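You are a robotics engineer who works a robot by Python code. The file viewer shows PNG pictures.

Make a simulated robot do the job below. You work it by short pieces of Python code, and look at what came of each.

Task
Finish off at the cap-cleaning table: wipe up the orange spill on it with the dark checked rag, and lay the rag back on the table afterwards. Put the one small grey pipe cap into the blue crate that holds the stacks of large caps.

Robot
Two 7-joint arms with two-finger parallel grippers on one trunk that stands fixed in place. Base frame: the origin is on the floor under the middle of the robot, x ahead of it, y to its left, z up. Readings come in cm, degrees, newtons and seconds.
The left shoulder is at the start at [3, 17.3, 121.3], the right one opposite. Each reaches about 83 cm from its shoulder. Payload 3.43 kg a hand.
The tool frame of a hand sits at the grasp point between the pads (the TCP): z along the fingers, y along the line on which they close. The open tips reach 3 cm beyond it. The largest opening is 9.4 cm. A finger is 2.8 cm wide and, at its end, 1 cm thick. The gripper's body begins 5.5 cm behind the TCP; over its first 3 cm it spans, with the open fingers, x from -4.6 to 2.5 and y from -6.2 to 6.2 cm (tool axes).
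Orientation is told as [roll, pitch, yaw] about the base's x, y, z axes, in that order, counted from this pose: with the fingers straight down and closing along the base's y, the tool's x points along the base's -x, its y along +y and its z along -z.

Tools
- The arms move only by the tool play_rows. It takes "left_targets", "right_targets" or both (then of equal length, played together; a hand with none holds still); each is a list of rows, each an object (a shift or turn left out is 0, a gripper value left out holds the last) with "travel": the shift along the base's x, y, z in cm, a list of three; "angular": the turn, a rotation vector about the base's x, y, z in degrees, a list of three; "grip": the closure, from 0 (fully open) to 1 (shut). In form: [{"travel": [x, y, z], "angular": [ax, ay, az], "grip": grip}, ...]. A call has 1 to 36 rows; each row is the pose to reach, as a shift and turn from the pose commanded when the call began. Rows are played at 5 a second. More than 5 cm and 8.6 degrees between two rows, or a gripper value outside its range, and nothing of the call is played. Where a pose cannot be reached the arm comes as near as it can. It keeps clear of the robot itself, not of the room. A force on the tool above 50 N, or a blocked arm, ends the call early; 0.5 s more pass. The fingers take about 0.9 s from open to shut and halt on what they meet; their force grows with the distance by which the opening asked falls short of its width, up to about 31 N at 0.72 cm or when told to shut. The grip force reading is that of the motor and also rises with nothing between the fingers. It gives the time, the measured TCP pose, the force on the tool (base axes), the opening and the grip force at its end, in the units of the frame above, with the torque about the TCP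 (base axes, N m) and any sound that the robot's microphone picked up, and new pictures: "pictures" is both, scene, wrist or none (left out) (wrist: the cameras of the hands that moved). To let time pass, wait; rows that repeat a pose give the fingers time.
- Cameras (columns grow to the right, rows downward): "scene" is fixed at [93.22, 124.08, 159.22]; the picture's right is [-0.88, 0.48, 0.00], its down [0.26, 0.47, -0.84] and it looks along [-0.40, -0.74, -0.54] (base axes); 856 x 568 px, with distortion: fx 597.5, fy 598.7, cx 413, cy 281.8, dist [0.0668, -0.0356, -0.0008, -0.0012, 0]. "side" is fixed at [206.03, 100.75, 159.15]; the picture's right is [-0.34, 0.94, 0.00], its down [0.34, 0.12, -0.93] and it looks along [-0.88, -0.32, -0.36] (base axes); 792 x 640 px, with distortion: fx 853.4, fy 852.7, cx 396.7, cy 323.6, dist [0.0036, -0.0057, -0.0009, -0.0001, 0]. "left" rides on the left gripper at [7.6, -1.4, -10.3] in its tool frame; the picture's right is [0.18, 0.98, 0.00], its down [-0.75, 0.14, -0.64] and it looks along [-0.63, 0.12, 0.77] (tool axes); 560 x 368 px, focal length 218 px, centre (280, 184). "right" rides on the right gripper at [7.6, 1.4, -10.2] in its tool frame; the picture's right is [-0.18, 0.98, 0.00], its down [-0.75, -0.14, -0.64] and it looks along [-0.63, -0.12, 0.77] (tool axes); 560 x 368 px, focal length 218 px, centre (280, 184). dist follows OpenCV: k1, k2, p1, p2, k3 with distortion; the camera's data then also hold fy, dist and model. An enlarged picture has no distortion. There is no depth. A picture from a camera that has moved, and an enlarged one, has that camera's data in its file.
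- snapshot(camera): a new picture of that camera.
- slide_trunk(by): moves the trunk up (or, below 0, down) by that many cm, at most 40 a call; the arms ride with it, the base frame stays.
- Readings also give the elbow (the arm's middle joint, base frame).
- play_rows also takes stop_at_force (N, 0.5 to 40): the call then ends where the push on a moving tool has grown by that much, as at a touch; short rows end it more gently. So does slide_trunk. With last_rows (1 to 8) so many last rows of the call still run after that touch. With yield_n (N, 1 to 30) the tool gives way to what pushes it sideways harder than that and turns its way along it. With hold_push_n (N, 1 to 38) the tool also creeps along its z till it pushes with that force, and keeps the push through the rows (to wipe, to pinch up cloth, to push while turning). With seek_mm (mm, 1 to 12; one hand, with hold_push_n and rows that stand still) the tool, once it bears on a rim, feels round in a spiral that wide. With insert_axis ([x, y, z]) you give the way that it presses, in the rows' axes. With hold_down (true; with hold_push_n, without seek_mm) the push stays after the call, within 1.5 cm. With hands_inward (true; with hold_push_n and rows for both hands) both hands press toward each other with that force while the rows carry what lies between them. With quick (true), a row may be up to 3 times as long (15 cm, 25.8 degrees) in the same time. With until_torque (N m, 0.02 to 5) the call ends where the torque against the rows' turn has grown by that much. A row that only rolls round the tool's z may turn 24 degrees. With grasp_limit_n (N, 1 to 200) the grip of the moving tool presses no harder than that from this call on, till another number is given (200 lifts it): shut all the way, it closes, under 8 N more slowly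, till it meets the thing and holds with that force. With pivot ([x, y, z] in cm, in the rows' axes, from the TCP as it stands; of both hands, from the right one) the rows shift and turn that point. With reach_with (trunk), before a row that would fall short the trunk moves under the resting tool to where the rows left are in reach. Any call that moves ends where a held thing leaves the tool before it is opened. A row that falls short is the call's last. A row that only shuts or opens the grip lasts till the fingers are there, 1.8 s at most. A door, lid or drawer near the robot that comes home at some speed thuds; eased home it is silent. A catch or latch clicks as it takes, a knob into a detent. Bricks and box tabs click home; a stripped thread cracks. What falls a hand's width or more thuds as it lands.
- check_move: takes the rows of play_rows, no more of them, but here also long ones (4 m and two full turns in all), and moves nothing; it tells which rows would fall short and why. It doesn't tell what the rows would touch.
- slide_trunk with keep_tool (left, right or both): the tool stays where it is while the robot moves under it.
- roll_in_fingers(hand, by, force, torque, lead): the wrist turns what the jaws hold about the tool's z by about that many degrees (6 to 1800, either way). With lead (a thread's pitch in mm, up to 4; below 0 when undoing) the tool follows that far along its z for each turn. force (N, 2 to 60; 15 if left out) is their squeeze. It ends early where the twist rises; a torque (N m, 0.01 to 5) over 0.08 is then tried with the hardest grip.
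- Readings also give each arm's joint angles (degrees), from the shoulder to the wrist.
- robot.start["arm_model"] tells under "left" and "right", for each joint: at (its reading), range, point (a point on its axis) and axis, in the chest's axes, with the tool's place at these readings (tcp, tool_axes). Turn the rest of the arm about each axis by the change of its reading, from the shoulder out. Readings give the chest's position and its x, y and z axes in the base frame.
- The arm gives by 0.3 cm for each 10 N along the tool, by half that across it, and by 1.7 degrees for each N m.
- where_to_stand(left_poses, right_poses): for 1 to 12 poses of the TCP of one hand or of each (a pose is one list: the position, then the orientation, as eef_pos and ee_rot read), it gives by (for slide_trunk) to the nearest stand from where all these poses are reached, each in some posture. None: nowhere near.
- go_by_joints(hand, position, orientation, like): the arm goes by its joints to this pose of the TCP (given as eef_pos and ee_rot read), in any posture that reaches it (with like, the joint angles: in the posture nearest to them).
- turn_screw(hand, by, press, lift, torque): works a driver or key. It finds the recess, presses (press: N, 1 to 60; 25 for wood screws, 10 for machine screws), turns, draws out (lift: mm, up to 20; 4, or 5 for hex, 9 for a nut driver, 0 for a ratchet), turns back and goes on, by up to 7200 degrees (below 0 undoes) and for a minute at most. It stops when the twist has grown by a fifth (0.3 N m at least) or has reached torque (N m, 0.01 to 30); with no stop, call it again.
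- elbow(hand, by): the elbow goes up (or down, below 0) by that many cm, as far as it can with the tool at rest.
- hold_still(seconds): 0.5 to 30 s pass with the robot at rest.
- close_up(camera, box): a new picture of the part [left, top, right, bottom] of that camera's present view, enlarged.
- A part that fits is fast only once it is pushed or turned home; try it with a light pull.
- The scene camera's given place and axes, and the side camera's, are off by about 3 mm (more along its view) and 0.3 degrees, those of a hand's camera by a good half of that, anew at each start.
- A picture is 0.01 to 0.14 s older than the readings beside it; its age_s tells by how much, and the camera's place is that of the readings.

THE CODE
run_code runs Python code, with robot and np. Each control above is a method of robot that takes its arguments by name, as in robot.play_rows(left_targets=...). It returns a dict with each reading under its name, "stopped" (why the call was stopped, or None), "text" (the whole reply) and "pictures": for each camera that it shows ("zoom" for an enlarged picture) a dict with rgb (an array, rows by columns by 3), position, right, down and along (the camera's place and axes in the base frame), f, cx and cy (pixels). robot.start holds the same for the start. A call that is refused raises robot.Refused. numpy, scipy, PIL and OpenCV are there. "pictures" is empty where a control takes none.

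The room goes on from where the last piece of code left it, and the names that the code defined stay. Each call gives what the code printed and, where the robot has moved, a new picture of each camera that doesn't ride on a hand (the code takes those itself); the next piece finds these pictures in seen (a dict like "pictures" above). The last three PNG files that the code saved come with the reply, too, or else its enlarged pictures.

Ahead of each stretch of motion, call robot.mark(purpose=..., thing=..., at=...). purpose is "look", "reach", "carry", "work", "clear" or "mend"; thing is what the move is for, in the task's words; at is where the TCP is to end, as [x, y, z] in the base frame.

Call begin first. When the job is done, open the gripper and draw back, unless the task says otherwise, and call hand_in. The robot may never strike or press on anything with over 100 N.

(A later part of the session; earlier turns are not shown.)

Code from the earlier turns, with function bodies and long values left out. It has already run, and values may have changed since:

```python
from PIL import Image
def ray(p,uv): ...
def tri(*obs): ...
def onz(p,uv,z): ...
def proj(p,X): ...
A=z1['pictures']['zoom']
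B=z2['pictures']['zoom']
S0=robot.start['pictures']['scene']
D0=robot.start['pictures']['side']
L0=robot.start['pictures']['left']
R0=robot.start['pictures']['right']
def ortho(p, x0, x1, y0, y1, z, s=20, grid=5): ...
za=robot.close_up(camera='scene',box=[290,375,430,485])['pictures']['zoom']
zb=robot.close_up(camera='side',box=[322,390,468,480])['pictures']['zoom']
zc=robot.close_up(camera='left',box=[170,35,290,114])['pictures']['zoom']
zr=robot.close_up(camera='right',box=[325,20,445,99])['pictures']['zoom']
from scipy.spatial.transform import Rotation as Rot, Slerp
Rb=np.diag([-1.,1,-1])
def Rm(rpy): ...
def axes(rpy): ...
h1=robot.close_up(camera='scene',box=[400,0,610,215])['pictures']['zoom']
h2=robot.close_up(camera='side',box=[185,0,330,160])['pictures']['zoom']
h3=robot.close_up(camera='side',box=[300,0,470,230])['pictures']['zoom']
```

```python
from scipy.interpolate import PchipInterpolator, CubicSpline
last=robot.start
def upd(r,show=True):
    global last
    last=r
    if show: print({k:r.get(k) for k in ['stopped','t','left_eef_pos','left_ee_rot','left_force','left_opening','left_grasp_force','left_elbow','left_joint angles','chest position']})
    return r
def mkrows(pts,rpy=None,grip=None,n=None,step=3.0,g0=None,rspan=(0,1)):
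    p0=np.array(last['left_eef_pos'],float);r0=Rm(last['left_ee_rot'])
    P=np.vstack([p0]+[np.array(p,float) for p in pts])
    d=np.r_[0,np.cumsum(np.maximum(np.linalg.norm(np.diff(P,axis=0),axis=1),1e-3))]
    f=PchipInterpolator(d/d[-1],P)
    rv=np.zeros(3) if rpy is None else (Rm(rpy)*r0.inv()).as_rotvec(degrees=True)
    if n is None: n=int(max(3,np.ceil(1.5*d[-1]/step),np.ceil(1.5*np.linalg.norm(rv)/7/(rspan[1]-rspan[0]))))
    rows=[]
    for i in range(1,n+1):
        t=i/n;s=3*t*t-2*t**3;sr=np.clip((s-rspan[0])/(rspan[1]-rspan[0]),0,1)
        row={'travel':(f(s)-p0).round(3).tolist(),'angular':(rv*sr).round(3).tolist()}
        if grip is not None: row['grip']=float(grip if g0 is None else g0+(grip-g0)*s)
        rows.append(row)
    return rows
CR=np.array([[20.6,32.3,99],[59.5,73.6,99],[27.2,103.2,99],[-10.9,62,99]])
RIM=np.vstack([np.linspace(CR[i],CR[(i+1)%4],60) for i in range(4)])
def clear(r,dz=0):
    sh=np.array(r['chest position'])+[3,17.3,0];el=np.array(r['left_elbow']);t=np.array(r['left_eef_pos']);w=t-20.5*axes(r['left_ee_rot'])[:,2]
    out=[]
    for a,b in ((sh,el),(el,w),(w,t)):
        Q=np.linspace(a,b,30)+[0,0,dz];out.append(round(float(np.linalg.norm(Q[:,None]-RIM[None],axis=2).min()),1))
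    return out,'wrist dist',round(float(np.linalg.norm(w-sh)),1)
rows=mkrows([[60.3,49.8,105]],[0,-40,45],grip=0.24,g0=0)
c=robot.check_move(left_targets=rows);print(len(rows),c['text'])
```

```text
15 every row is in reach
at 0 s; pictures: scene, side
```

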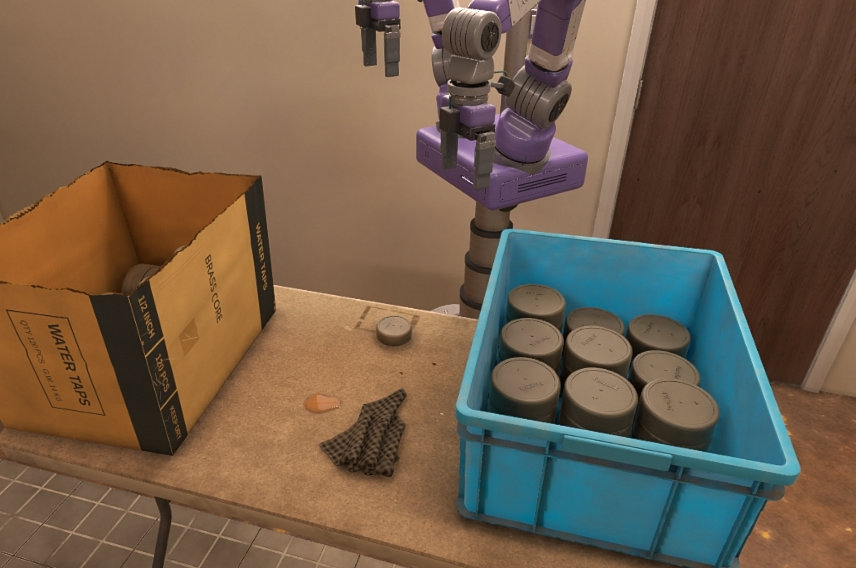

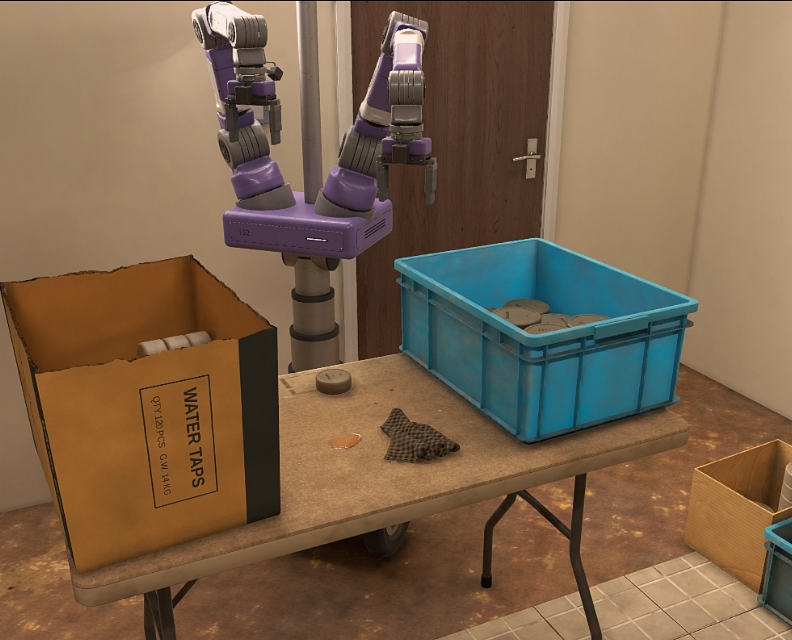

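```python
robot.mark(purpose='reach',thing='dark checked rag',at=[62,51.5,78.3])
r=upd(robot.play_rows(left_targets=rows,pictures='wrist'))
print(clear(r),clear(r,-19),clear(r,-22))
W1=r['pictures']['left'];Image.fromarray(W1['rgb']).resize((1120,736),Image.LANCZOS).save('w.png')
```

```text
{'stopped': None, 't': 3.5, 'left_eef_pos': [60.31, 49.79, 105.08], 'left_ee_rot': [0.2, -39.9, 44.9], 'left_force': [-0.2, 0.1, -0.3], 'left_opening': 7.21, 'left_grasp_force': 0.0, 'left_elbow': [29.21, 27.85, 137.17], 'left_joint angles': [5.5, 49.7, -33.0, 76.2, -31.0, 14.0, 49.3], 'chest position': [0.02, -0.0, 121.38]}
([31.1, 27.4, 18.0], 'wrist dist', 53.3) ([15.5, 16.3, 16.6], 'wrist dist', 53.3) ([13.2, 15.1, 16.6], 'wrist dist', 53.3)
at 4 s; pictures: scene, side, w.png
```

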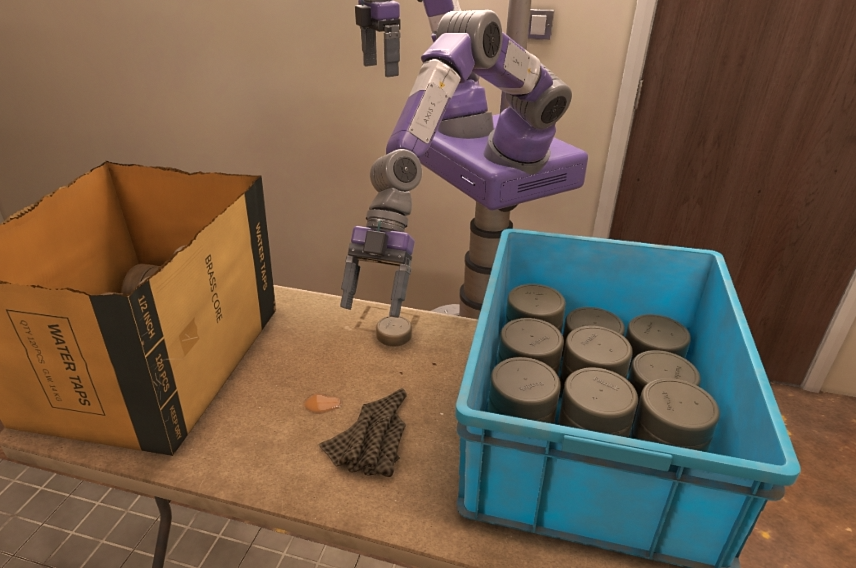

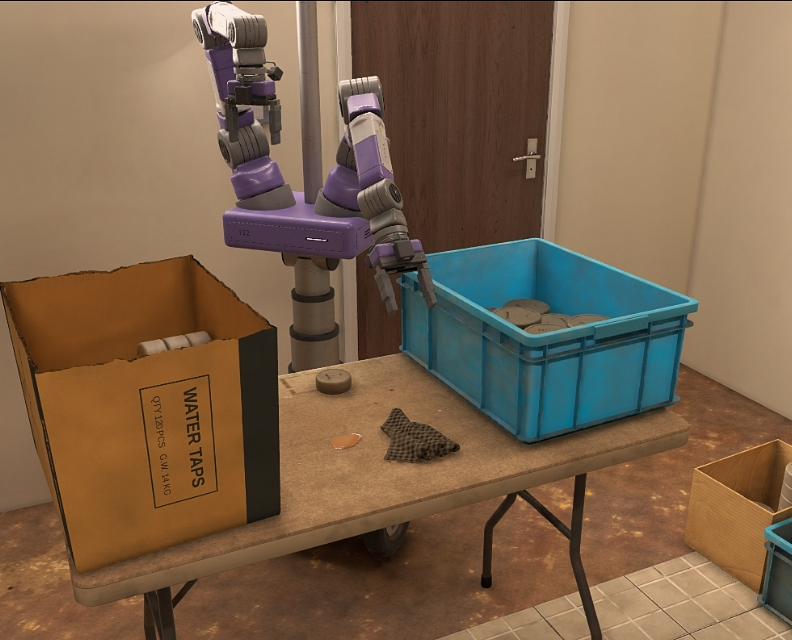

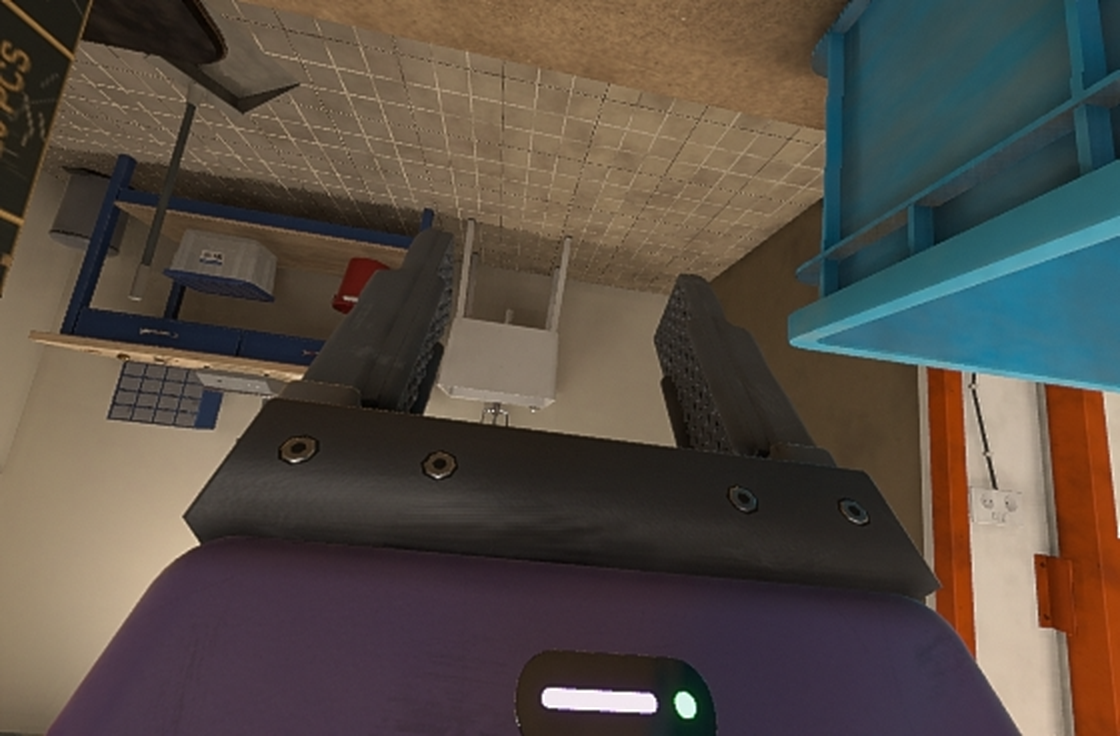

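```python
e=[onz(S0,uv,75) for uv in [(280,287),(470,318)]];print(e)
u=(e[1]-e[0])[:2];u/=np.linalg.norm(u);dist=abs(u[0]*(21-e[0][1])-u[1]*(15-e[0][0]));print('chest to table edge',dist)
assert dist>5
r=upd(robot.slide_trunk(by=-21))
print(clear(r))
def look(boxA=[290,330,450,490],boxB=[310,360,490,490]):
    global W,za,zb
    W=robot.snapshot(camera='left')['pictures']['left']
    Image.fromarray(W['rgb'][::-1,::-1]).resize((1120,736),Image.LANCZOS).save('w.png')
    za=robot.close_up(camera='scene',box=boxA)['pictures']['zoom'];zb=robot.close_up(camera='side',box=boxB)['pictures']['zoom']
    Image.fromarray(za['rgb']).save('a.png');Image.fromarray(zb['rgb']).save('b.png')
za0,zb0=za,zb
look()
```

```text
[array([61.37, -5.86, 75.  ]), array([25.84, 28.93, 75.  ])]
chest to table edge 13.250007011432512
{'stopped': None, 't': 6.6, 'left_eef_pos': [60.18, 49.78, 84.13], 'left_ee_rot': [0.2, -40.1, 44.8], 'left_force': [-0.2, 0.2, -0.3], 'left_opening': 7.21, 'left_grasp_force': 0.0, 'left_elbow': [29.15, 28.13, 116.39], 'left_joint angles': [5.9, 49.5, -32.1, 76.2, -33.0, 14.3, 50.7], 'chest position': [0.08, 0.05, 100.37]}
([14.0, 15.4, 16.5], 'wrist dist', 53.1)
at 7 s; pictures: scene, side, w.png, a.png, b.png
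```

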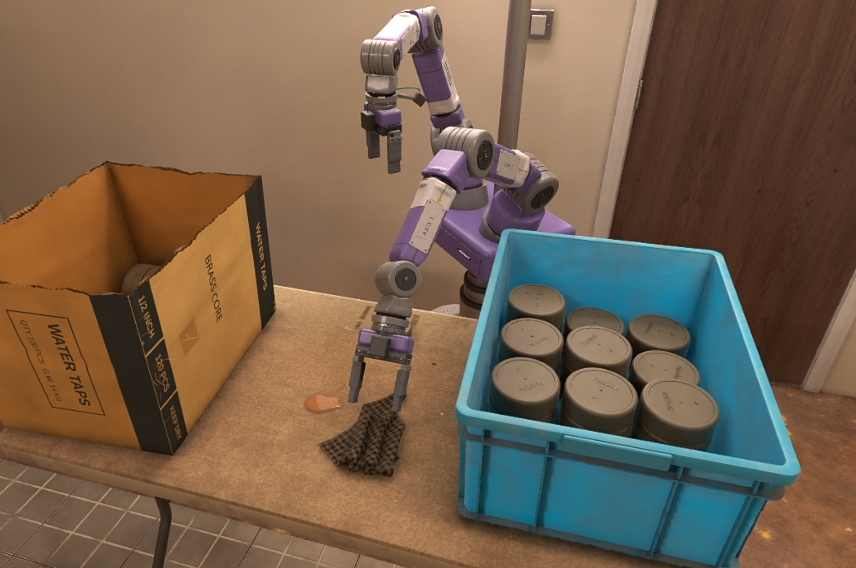

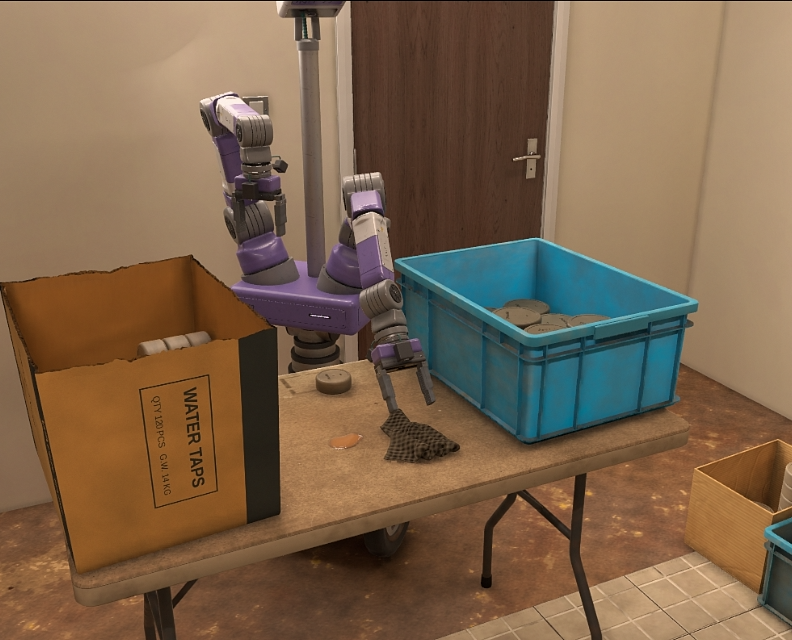

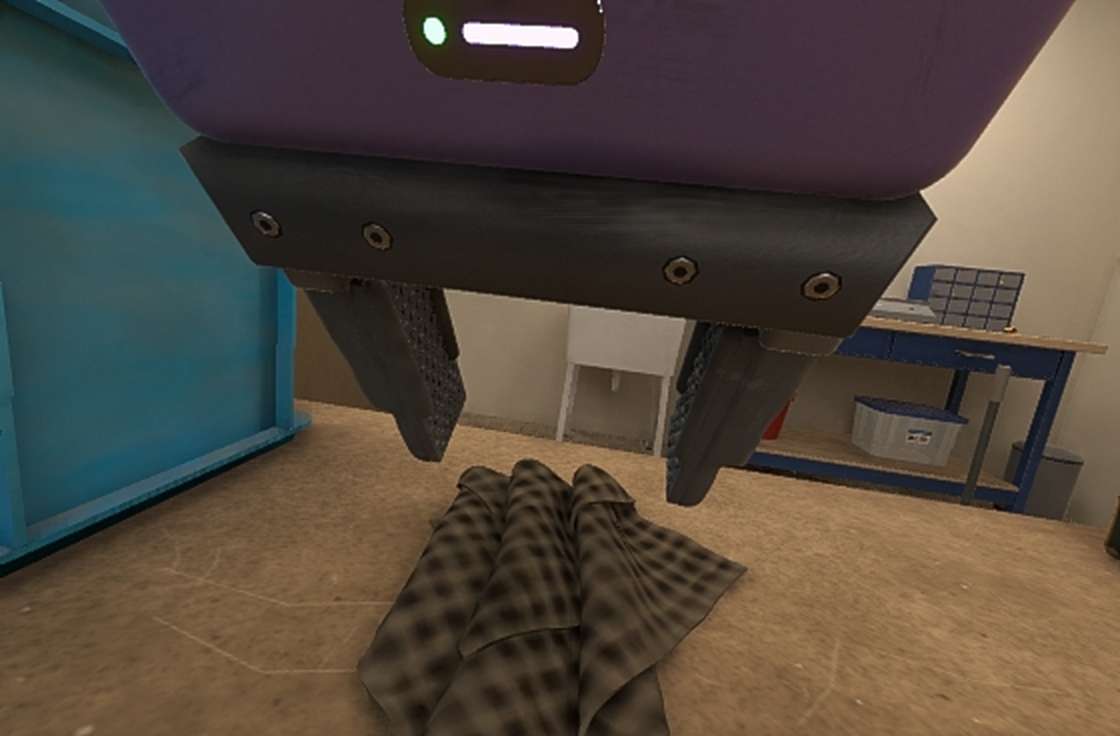

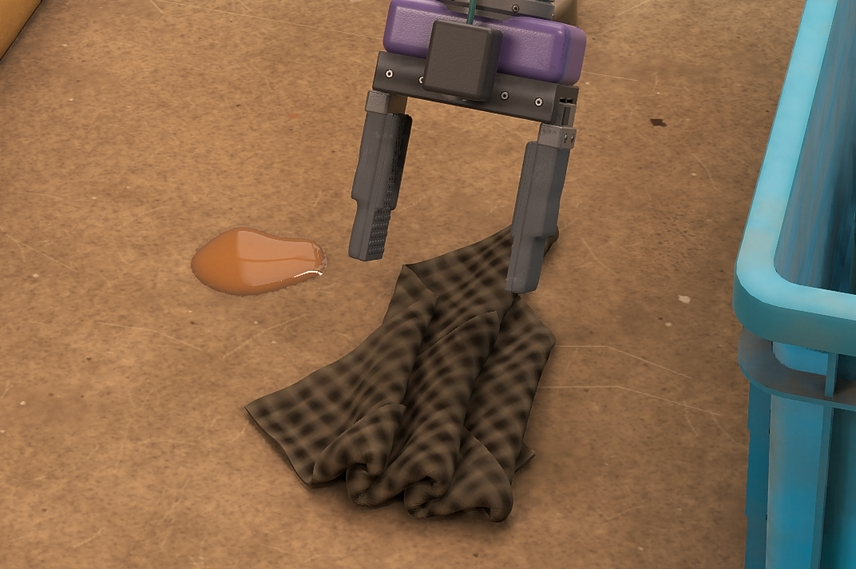

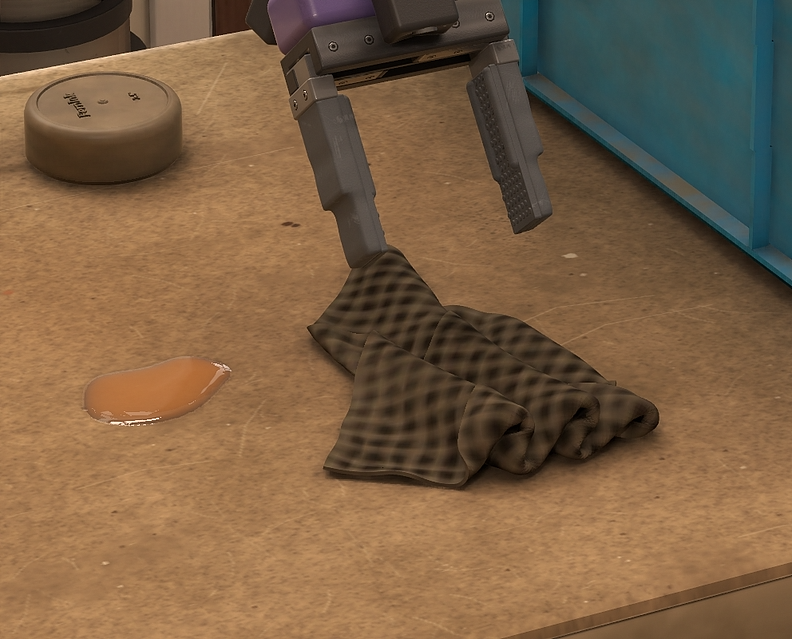

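```python
robot.mark(purpose='reach',thing='dark checked rag',at=[62,51.8,78.2])
p0=np.array(last['left_eef_pos'])
pts=[[60.5,50.15,83.3],[61.1,50.8,82.0],[61.7,51.45,80.7],[62,51.8,79.6],[62,51.8,79.1],[62,51.8,78.7],[62,51.8,78.4],[62,51.8,78.15],[62,51.8,77.9],[62,51.8,77.65],[62,51.8,77.4]]
r=upd(robot.play_rows(left_targets=[{'travel':(np.array(p)-p0).tolist()} for p in pts],stop_at_force=5))
print(clear(r));look()
```

```text
{'stopped': "stopped in row 10 (left hand): the force on the tool changed by as much as was asked; the commanded pose now lies on the row's line, as far along as the tool got", 't': 10.4, 'left_eef_pos': [61.98, 51.72, 78.5], 'left_ee_rot': [-0.1, -40.2, 45.0], 'left_force': [0.5, 0.3, 1.8], 'left_opening': 7.21, 'left_grasp_force': 0.1, 'left_elbow': [30.96, 29.69, 110.89], 'left_joint angles': [12.7, 58.9, -28.9, 65.7, -31.2, 13.2, 49.4], 'chest position': [0.07, 0.04, 100.35]}
([10.7, 13.2, 17.1], 'wrist dist', 55.8)
at 10 s; pictures: scene, side, w.png, a.png, b.png
```

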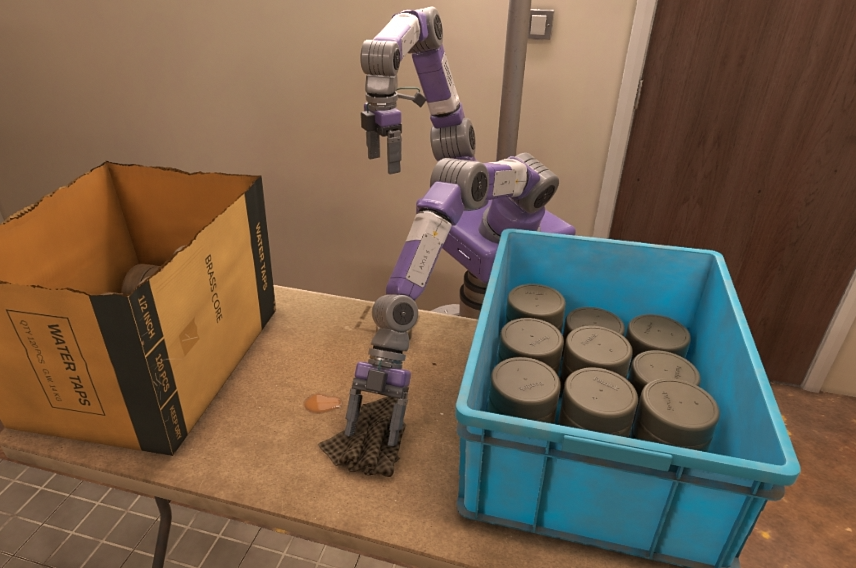

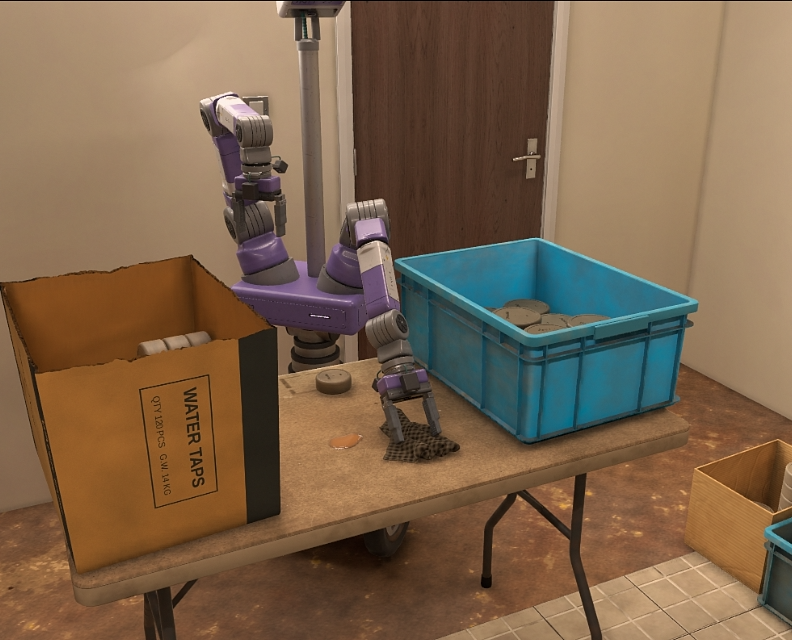

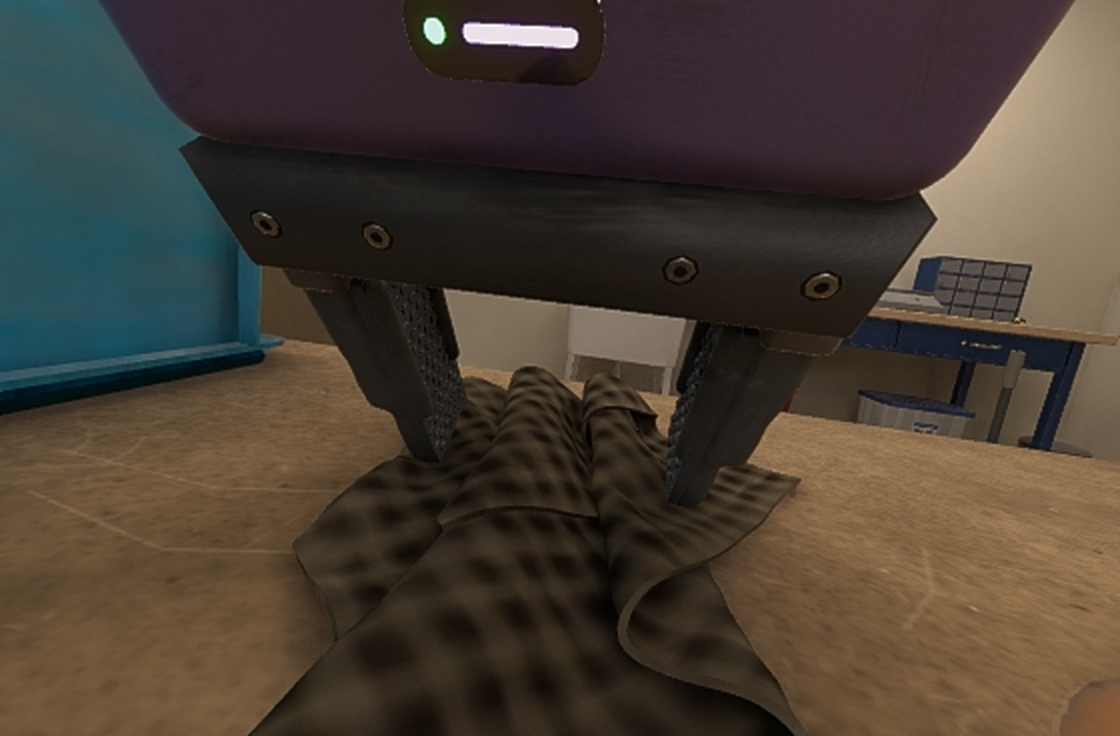

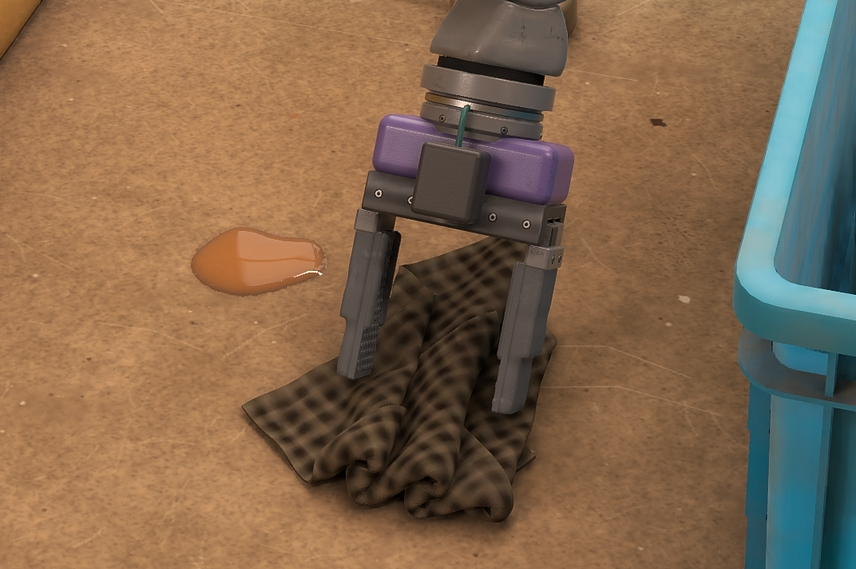

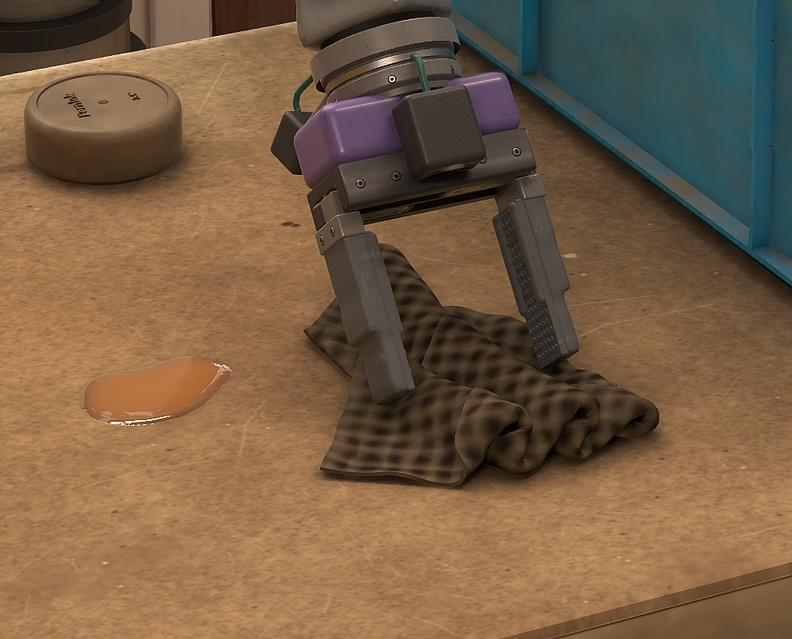

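```python
rows=[{'grip':g} for g in (0.24,0.45,0.65,0.85,1,1)]
try:
    r=upd(robot.play_rows(left_targets=rows,hold_push_n=4,insert_axis=[0,0,-1]))
except robot.Refused as e:
    print('refused',e)
    r=upd(robot.play_rows(left_targets=rows,hold_push_n=4))
print(r['text']);look()
```

```text
{'stopped': None, 't': 13.5, 'left_eef_pos': [62.09, 51.68, 78.53], 'left_ee_rot': [0.0, -40.0, 44.8], 'left_force': [-0.4, 0.3, 3.2], 'left_opening': 1.12, 'left_grasp_force': 30.9, 'left_elbow': [30.84, 29.73, 110.6], 'left_joint angles': [13.1, 58.9, -28.4, 65.3, -31.1, 13.5, 48.7], 'chest position': [0.05, 0.02, 100.36]}
t: 13.5
left_eef_pos: [62.09, 51.68, 78.53]
left_ee_rot: [0.0, -40.0, 44.8]
left_force: [-0.4, 0.3, 3.2]
left_mean force: [0.16, -0.28, 3.65]
left_ft_torque: [0.01, -0.03, -0.06]
left_opening: 1.12
left_grasp_force: 30.9
left_joint angles: [13.1, 58.9, -28.4, 65.3, -31.1, 13.5, 48.7]
left_elbow: [30.84, 29.73, 110.6]
right_eef_pos: [36.04, 4.86, 109.96]
right_ee_rot: [0.0, 0.0, 0.0]
right_force: [0.8, 0.2, -0.1]
right_mean force: [0.16, 0.17, 0.06]
right_ft_torque: [0.01, -0.02, 0.0]
right_opening: 9.42
right_grasp_force: 0.0
right_joint angles: [-45.5, 23.9, -3.0, 87.2, -13.5, 83.0, 45.9]
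right_elbow: [14.6, -16.02, 130.4]
left joints allow a turn about the tool's z of: [240.0, -190.0]
trunk travel left (down, up): [-12.1, 28.9]
chest position: [0.05, 0.02, 100.36]
chest axes: [[1.0, 0.0, 0.0003], [0.0, 1.0, 0.0003], [-0.0003, -0.0003, 1.0]]
at 13 s; pictures: scene, side, w.png, a.png, b.png
```

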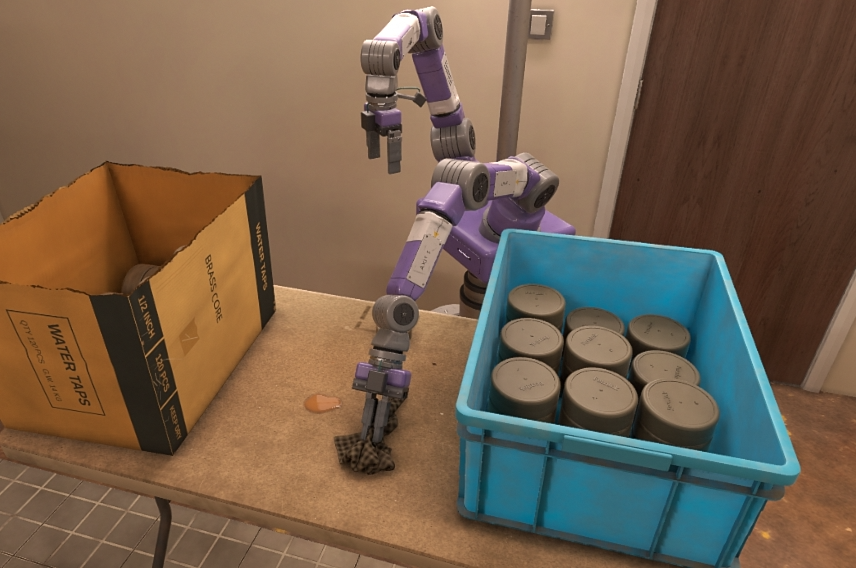

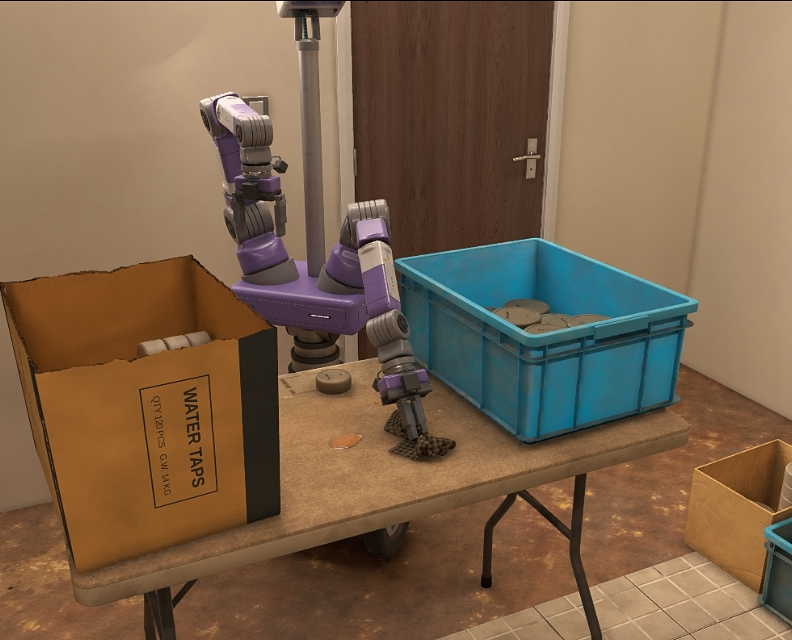

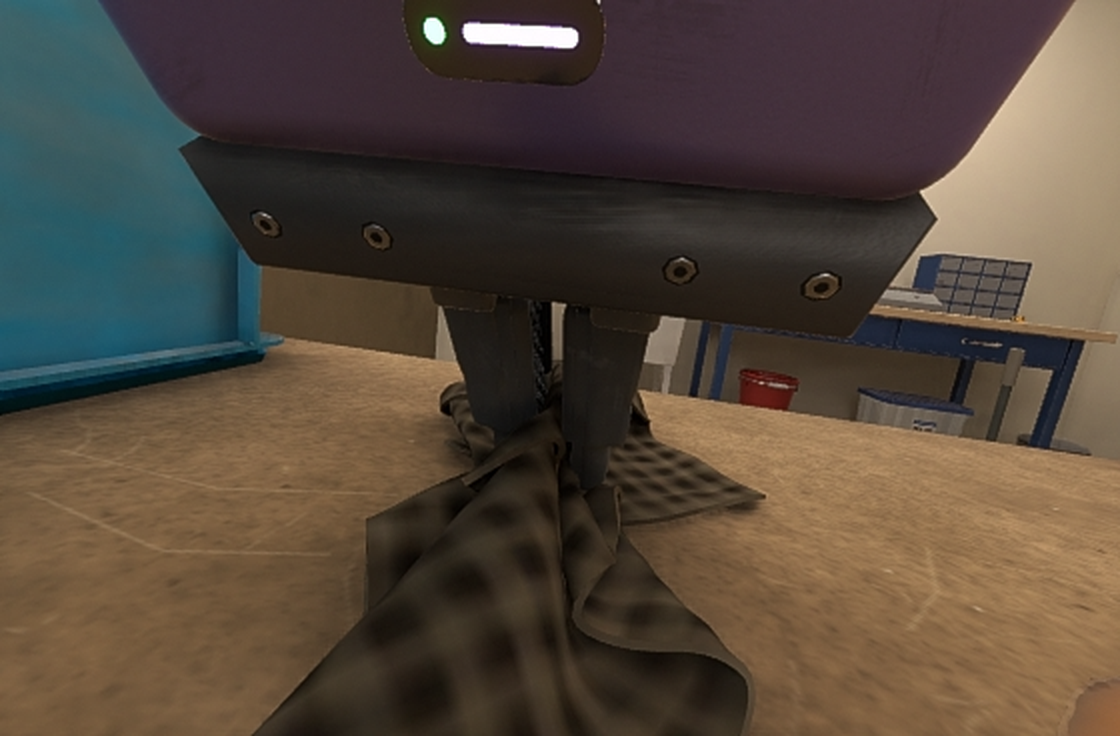

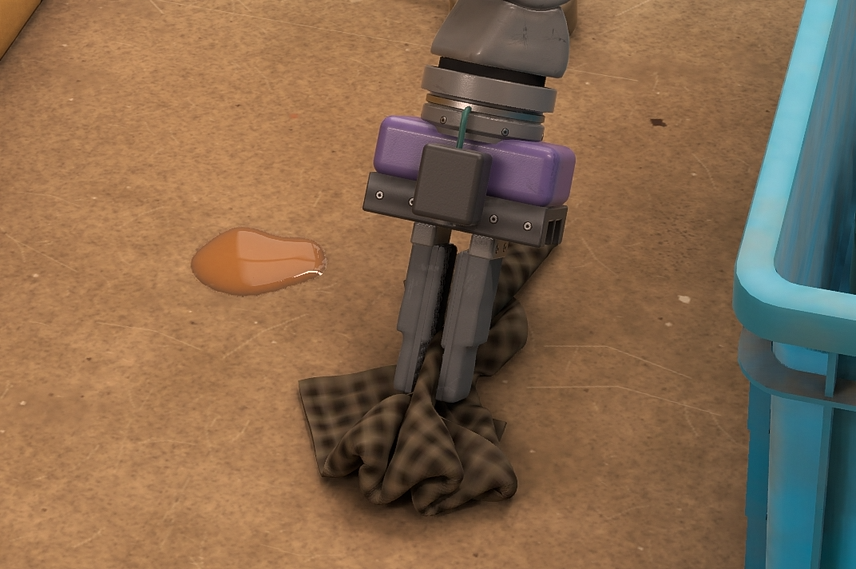

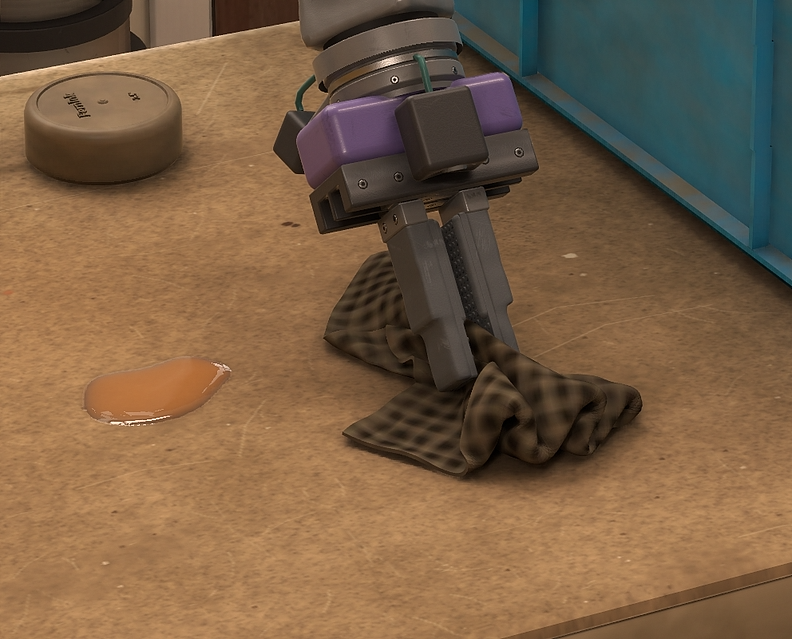

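```python
rows=mkrows([[63.6,45,78.53],[66.0,38.8,78.53],[68.8,32,78.53]],[0,-40,25],n=20,rspan=(0,0.5))
print(robot.check_move(left_targets=rows)['text'])
robot.mark(purpose='work',thing='orange spill',at=[68.8,32,78.5])
r=upd(robot.play_rows(left_targets=rows,hold_push_n=6,insert_axis=[0,0,-1]))
print(clear(r));look([250,320,420,470],[270,370,450,500])
```

```text
every row is in reach
{'stopped': None, 't': 17.8, 'left_eef_pos': [68.66, 32.2, 78.48], 'left_ee_rot': [0.0, -40.0, 25.5], 'left_force': [-1.1, 2.2, 5.6], 'left_opening': 1.08, 'left_grasp_force': 31.2, 'left_elbow': [33.26, 20.74, 111.74], 'left_joint angles': [-4.4, 63.1, -29.8, 69.8, -31.4, 10.3, 47.8], 'chest position': [0.03, 0.04, 100.36]}
([15.2, 21.4, 30.7], 'wrist dist', 54.9)
at 18 s; pictures: scene, side, w.png, a.png, b.png
```

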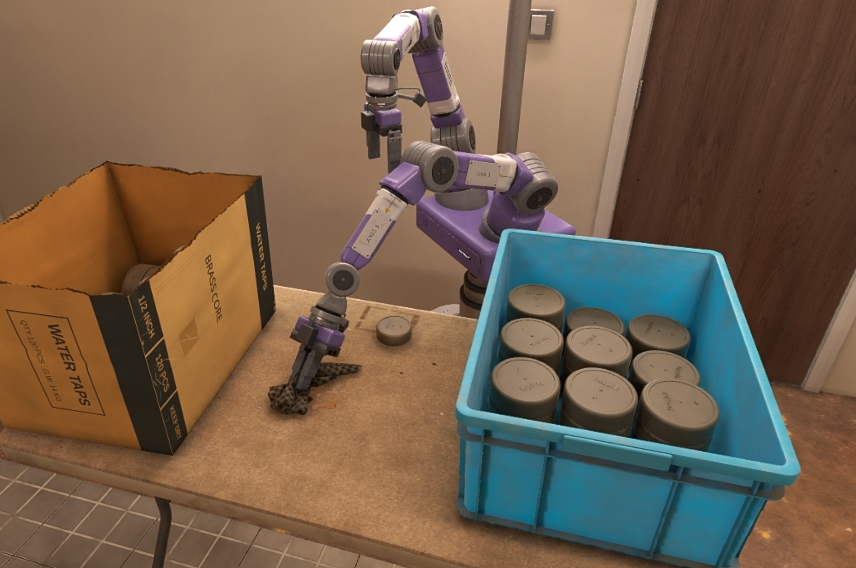

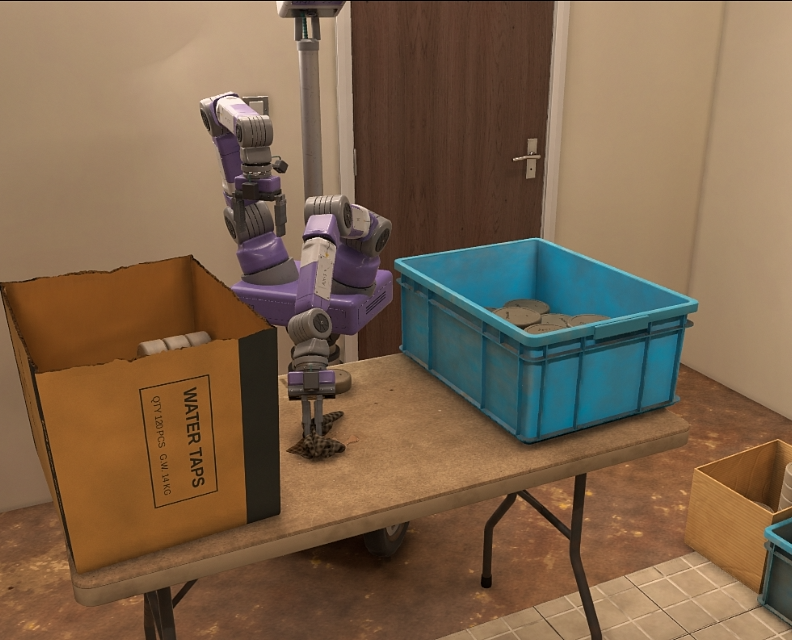

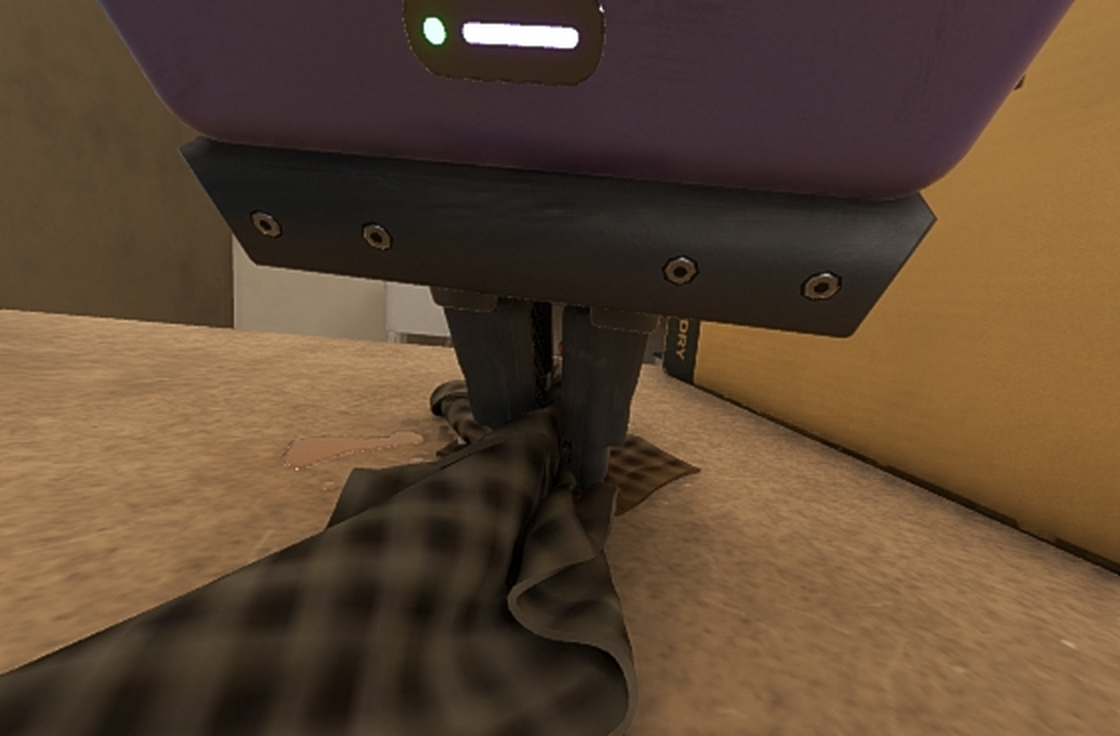

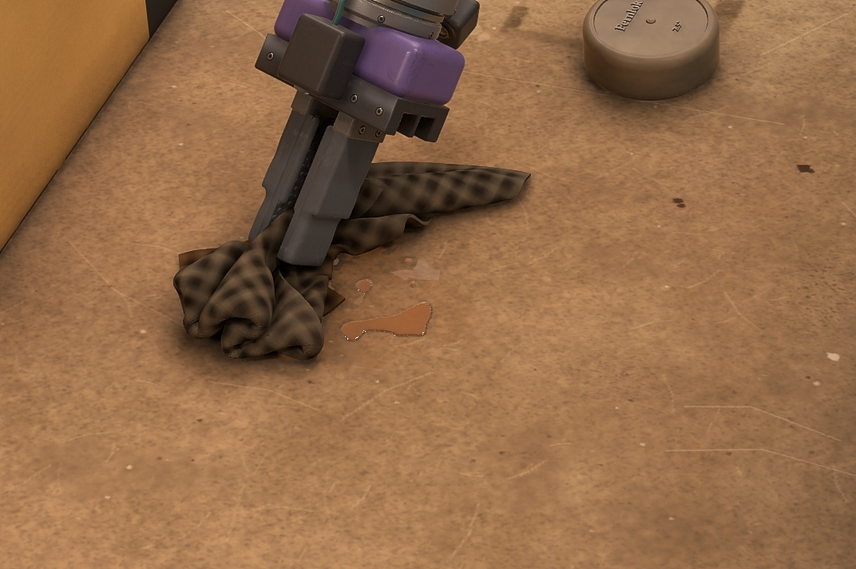

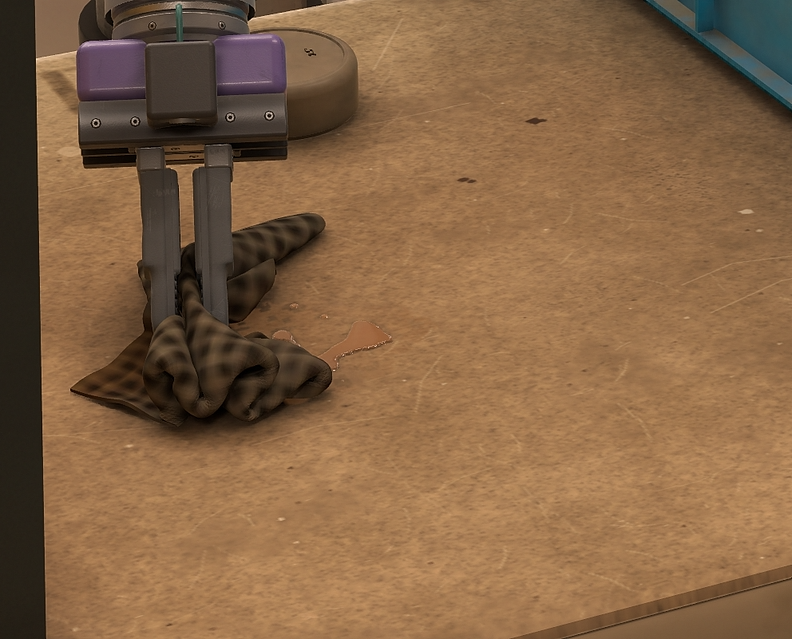

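```python
def spillmap():
    a=robot.close_up(camera='scene',box=[250,355,395,451])['pictures']['zoom'];b=robot.close_up(camera='side',box=[275,395,410,490])['pictures']['zoom']
    Image.fromarray(np.hstack([ortho(p,57,79,27,49,75.1,s=22) for p in (A,a,b)])).save('o.png')
    Image.fromarray(a['rgb']).save('a.png');Image.fromarray(b['rgb']).save('b.png')
    return a,b
sa,sb=spillmap()
for uv in [(345,330),(425,333),(425,306),(363,286),(420,272),(336,261)]: print(onz(za,uv,75.1))
```

```text
[69.19 39.1  75.1 ]
[65.65 41.28 75.1 ]
[64.89 39.45 75.1 ]
[67.2  36.48 75.1 ]
[64.15 36.93 75.1 ]
[67.77 33.98 75.1 ]
at 18 s; pictures: o.png, a.png, b.png
```

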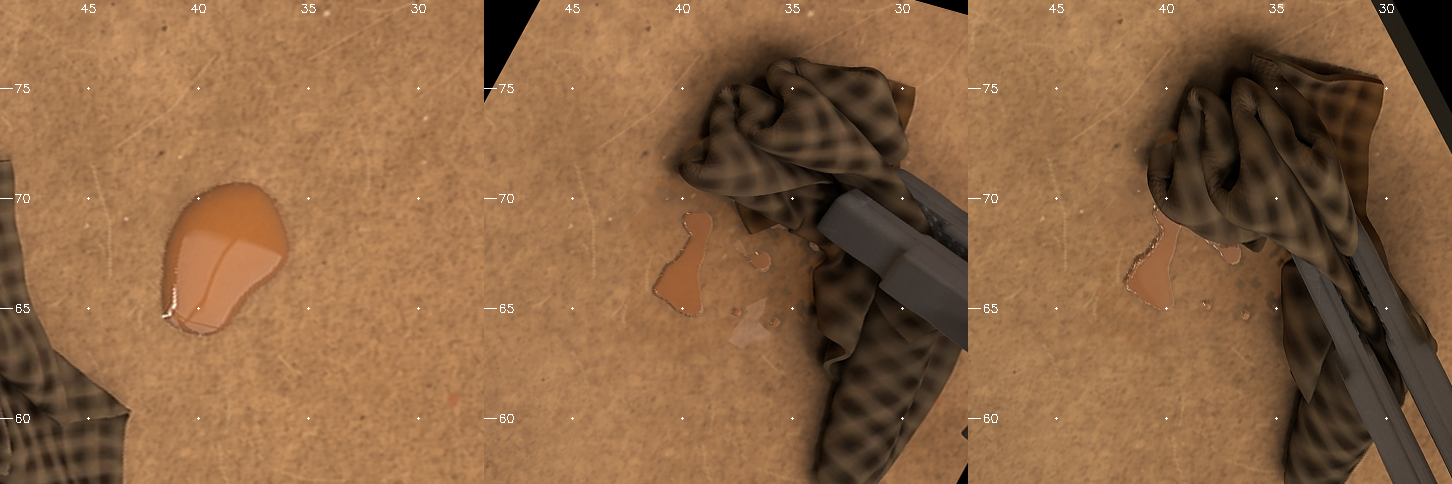

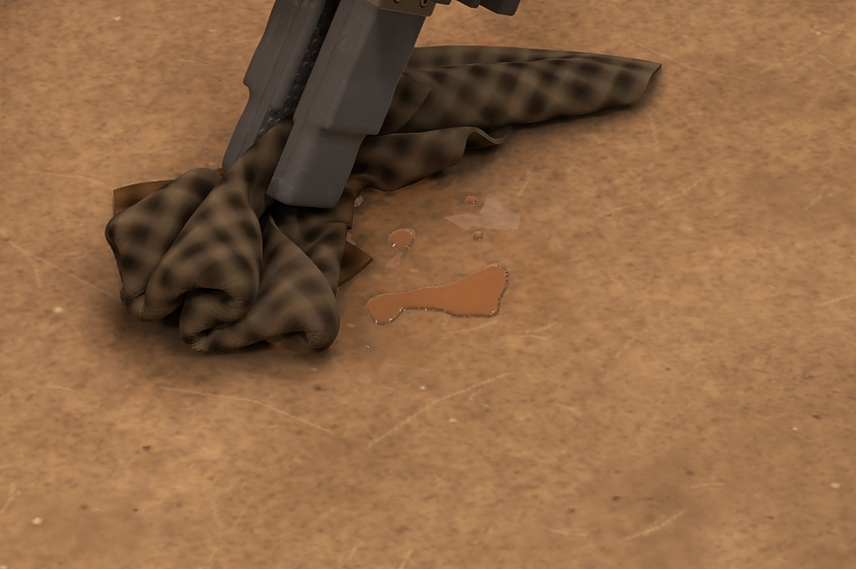

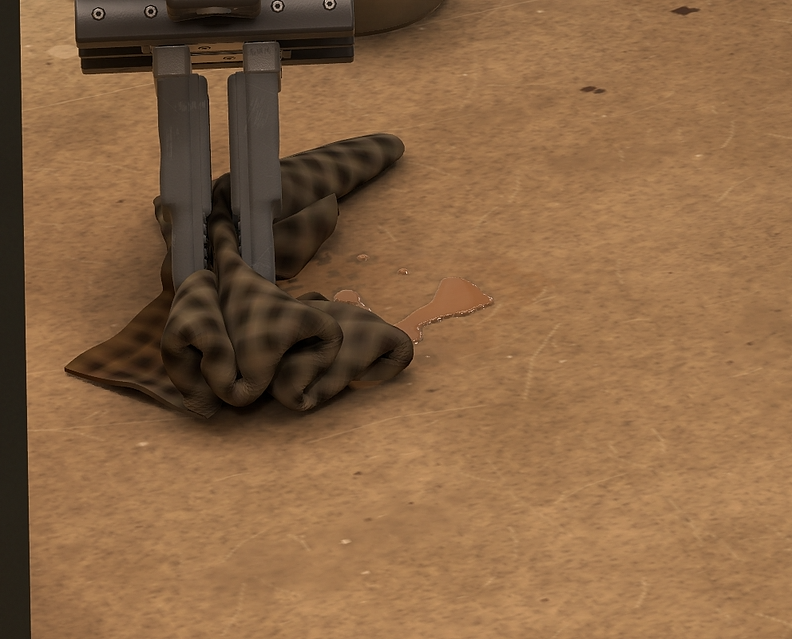

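```python
def wipe_rows(pts,speed=3.5,rpy=None):
    p0=np.array(last['left_eef_pos'],float)
    P=np.vstack([p0[:2]]+[np.array(p,float) for p in pts])
    d=np.r_[0,np.cumsum(np.linalg.norm(np.diff(P,axis=0),axis=1))]
    f=CubicSpline(d,P,bc_type='natural');u=np.linspace(0,d[-1],500);Q=f(u);s=np.r_[0,np.cumsum(np.linalg.norm(np.diff(Q,axis=0),axis=1))]
    n=int(min(36,np.ceil(s[-1]/speed*5)+2))
    v=np.ones(n);v[0]=v[-1]=.35;v[1]=v[-2]=.75;c=np.cumsum(v)/v.sum()
    rv=np.zeros(3) if rpy is None else (Rm(rpy)*Rm(last['left_ee_rot']).inv()).as_rotvec(degrees=True)
    return [{'travel':(f(np.interp(k*s[-1],s,u))-p0[:2]).round(3).tolist()+[0.0],'angular':(rv*k).round(3).tolist()} for k in c]
rows=wipe_rows([[70.4,35],[70.0,39.5],[67.6,43.5],[64.8,47]])
print(len(rows));c=robot.check_move(left_targets=rows);print(c['text'])
assert 'every row' in c['text']
robot.mark(purpose='work',thing='orange spill',at=[64.8,47,78.5])
r=upd(robot.play_rows(left_targets=rows,hold_push_n=5,insert_axis=[0,0,-1]))
print(clear(r));sa,sb=spillmap()
```

```text
27
every row is in reach
{'stopped': None, 't': 23.7, 'left_eef_pos': [64.92, 46.76, 78.42], 'left_ee_rot': [-0.4, -40.1, 25.7], 'left_force': [0.8, -1.0, 4.3], 'left_opening': 1.08, 'left_grasp_force': 30.5, 'left_elbow': [29.63, 32.38, 110.83], 'left_joint angles': [20.2, 56.2, -11.5, 66.6, -32.3, 10.0, 25.7], 'chest position': [0.05, 0.01, 100.36]}
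([9.7, 11.9, 18.2], 'wrist dist', 55.7)
at 24 s; pictures: scene, side, o.png, a.png, b.png
```

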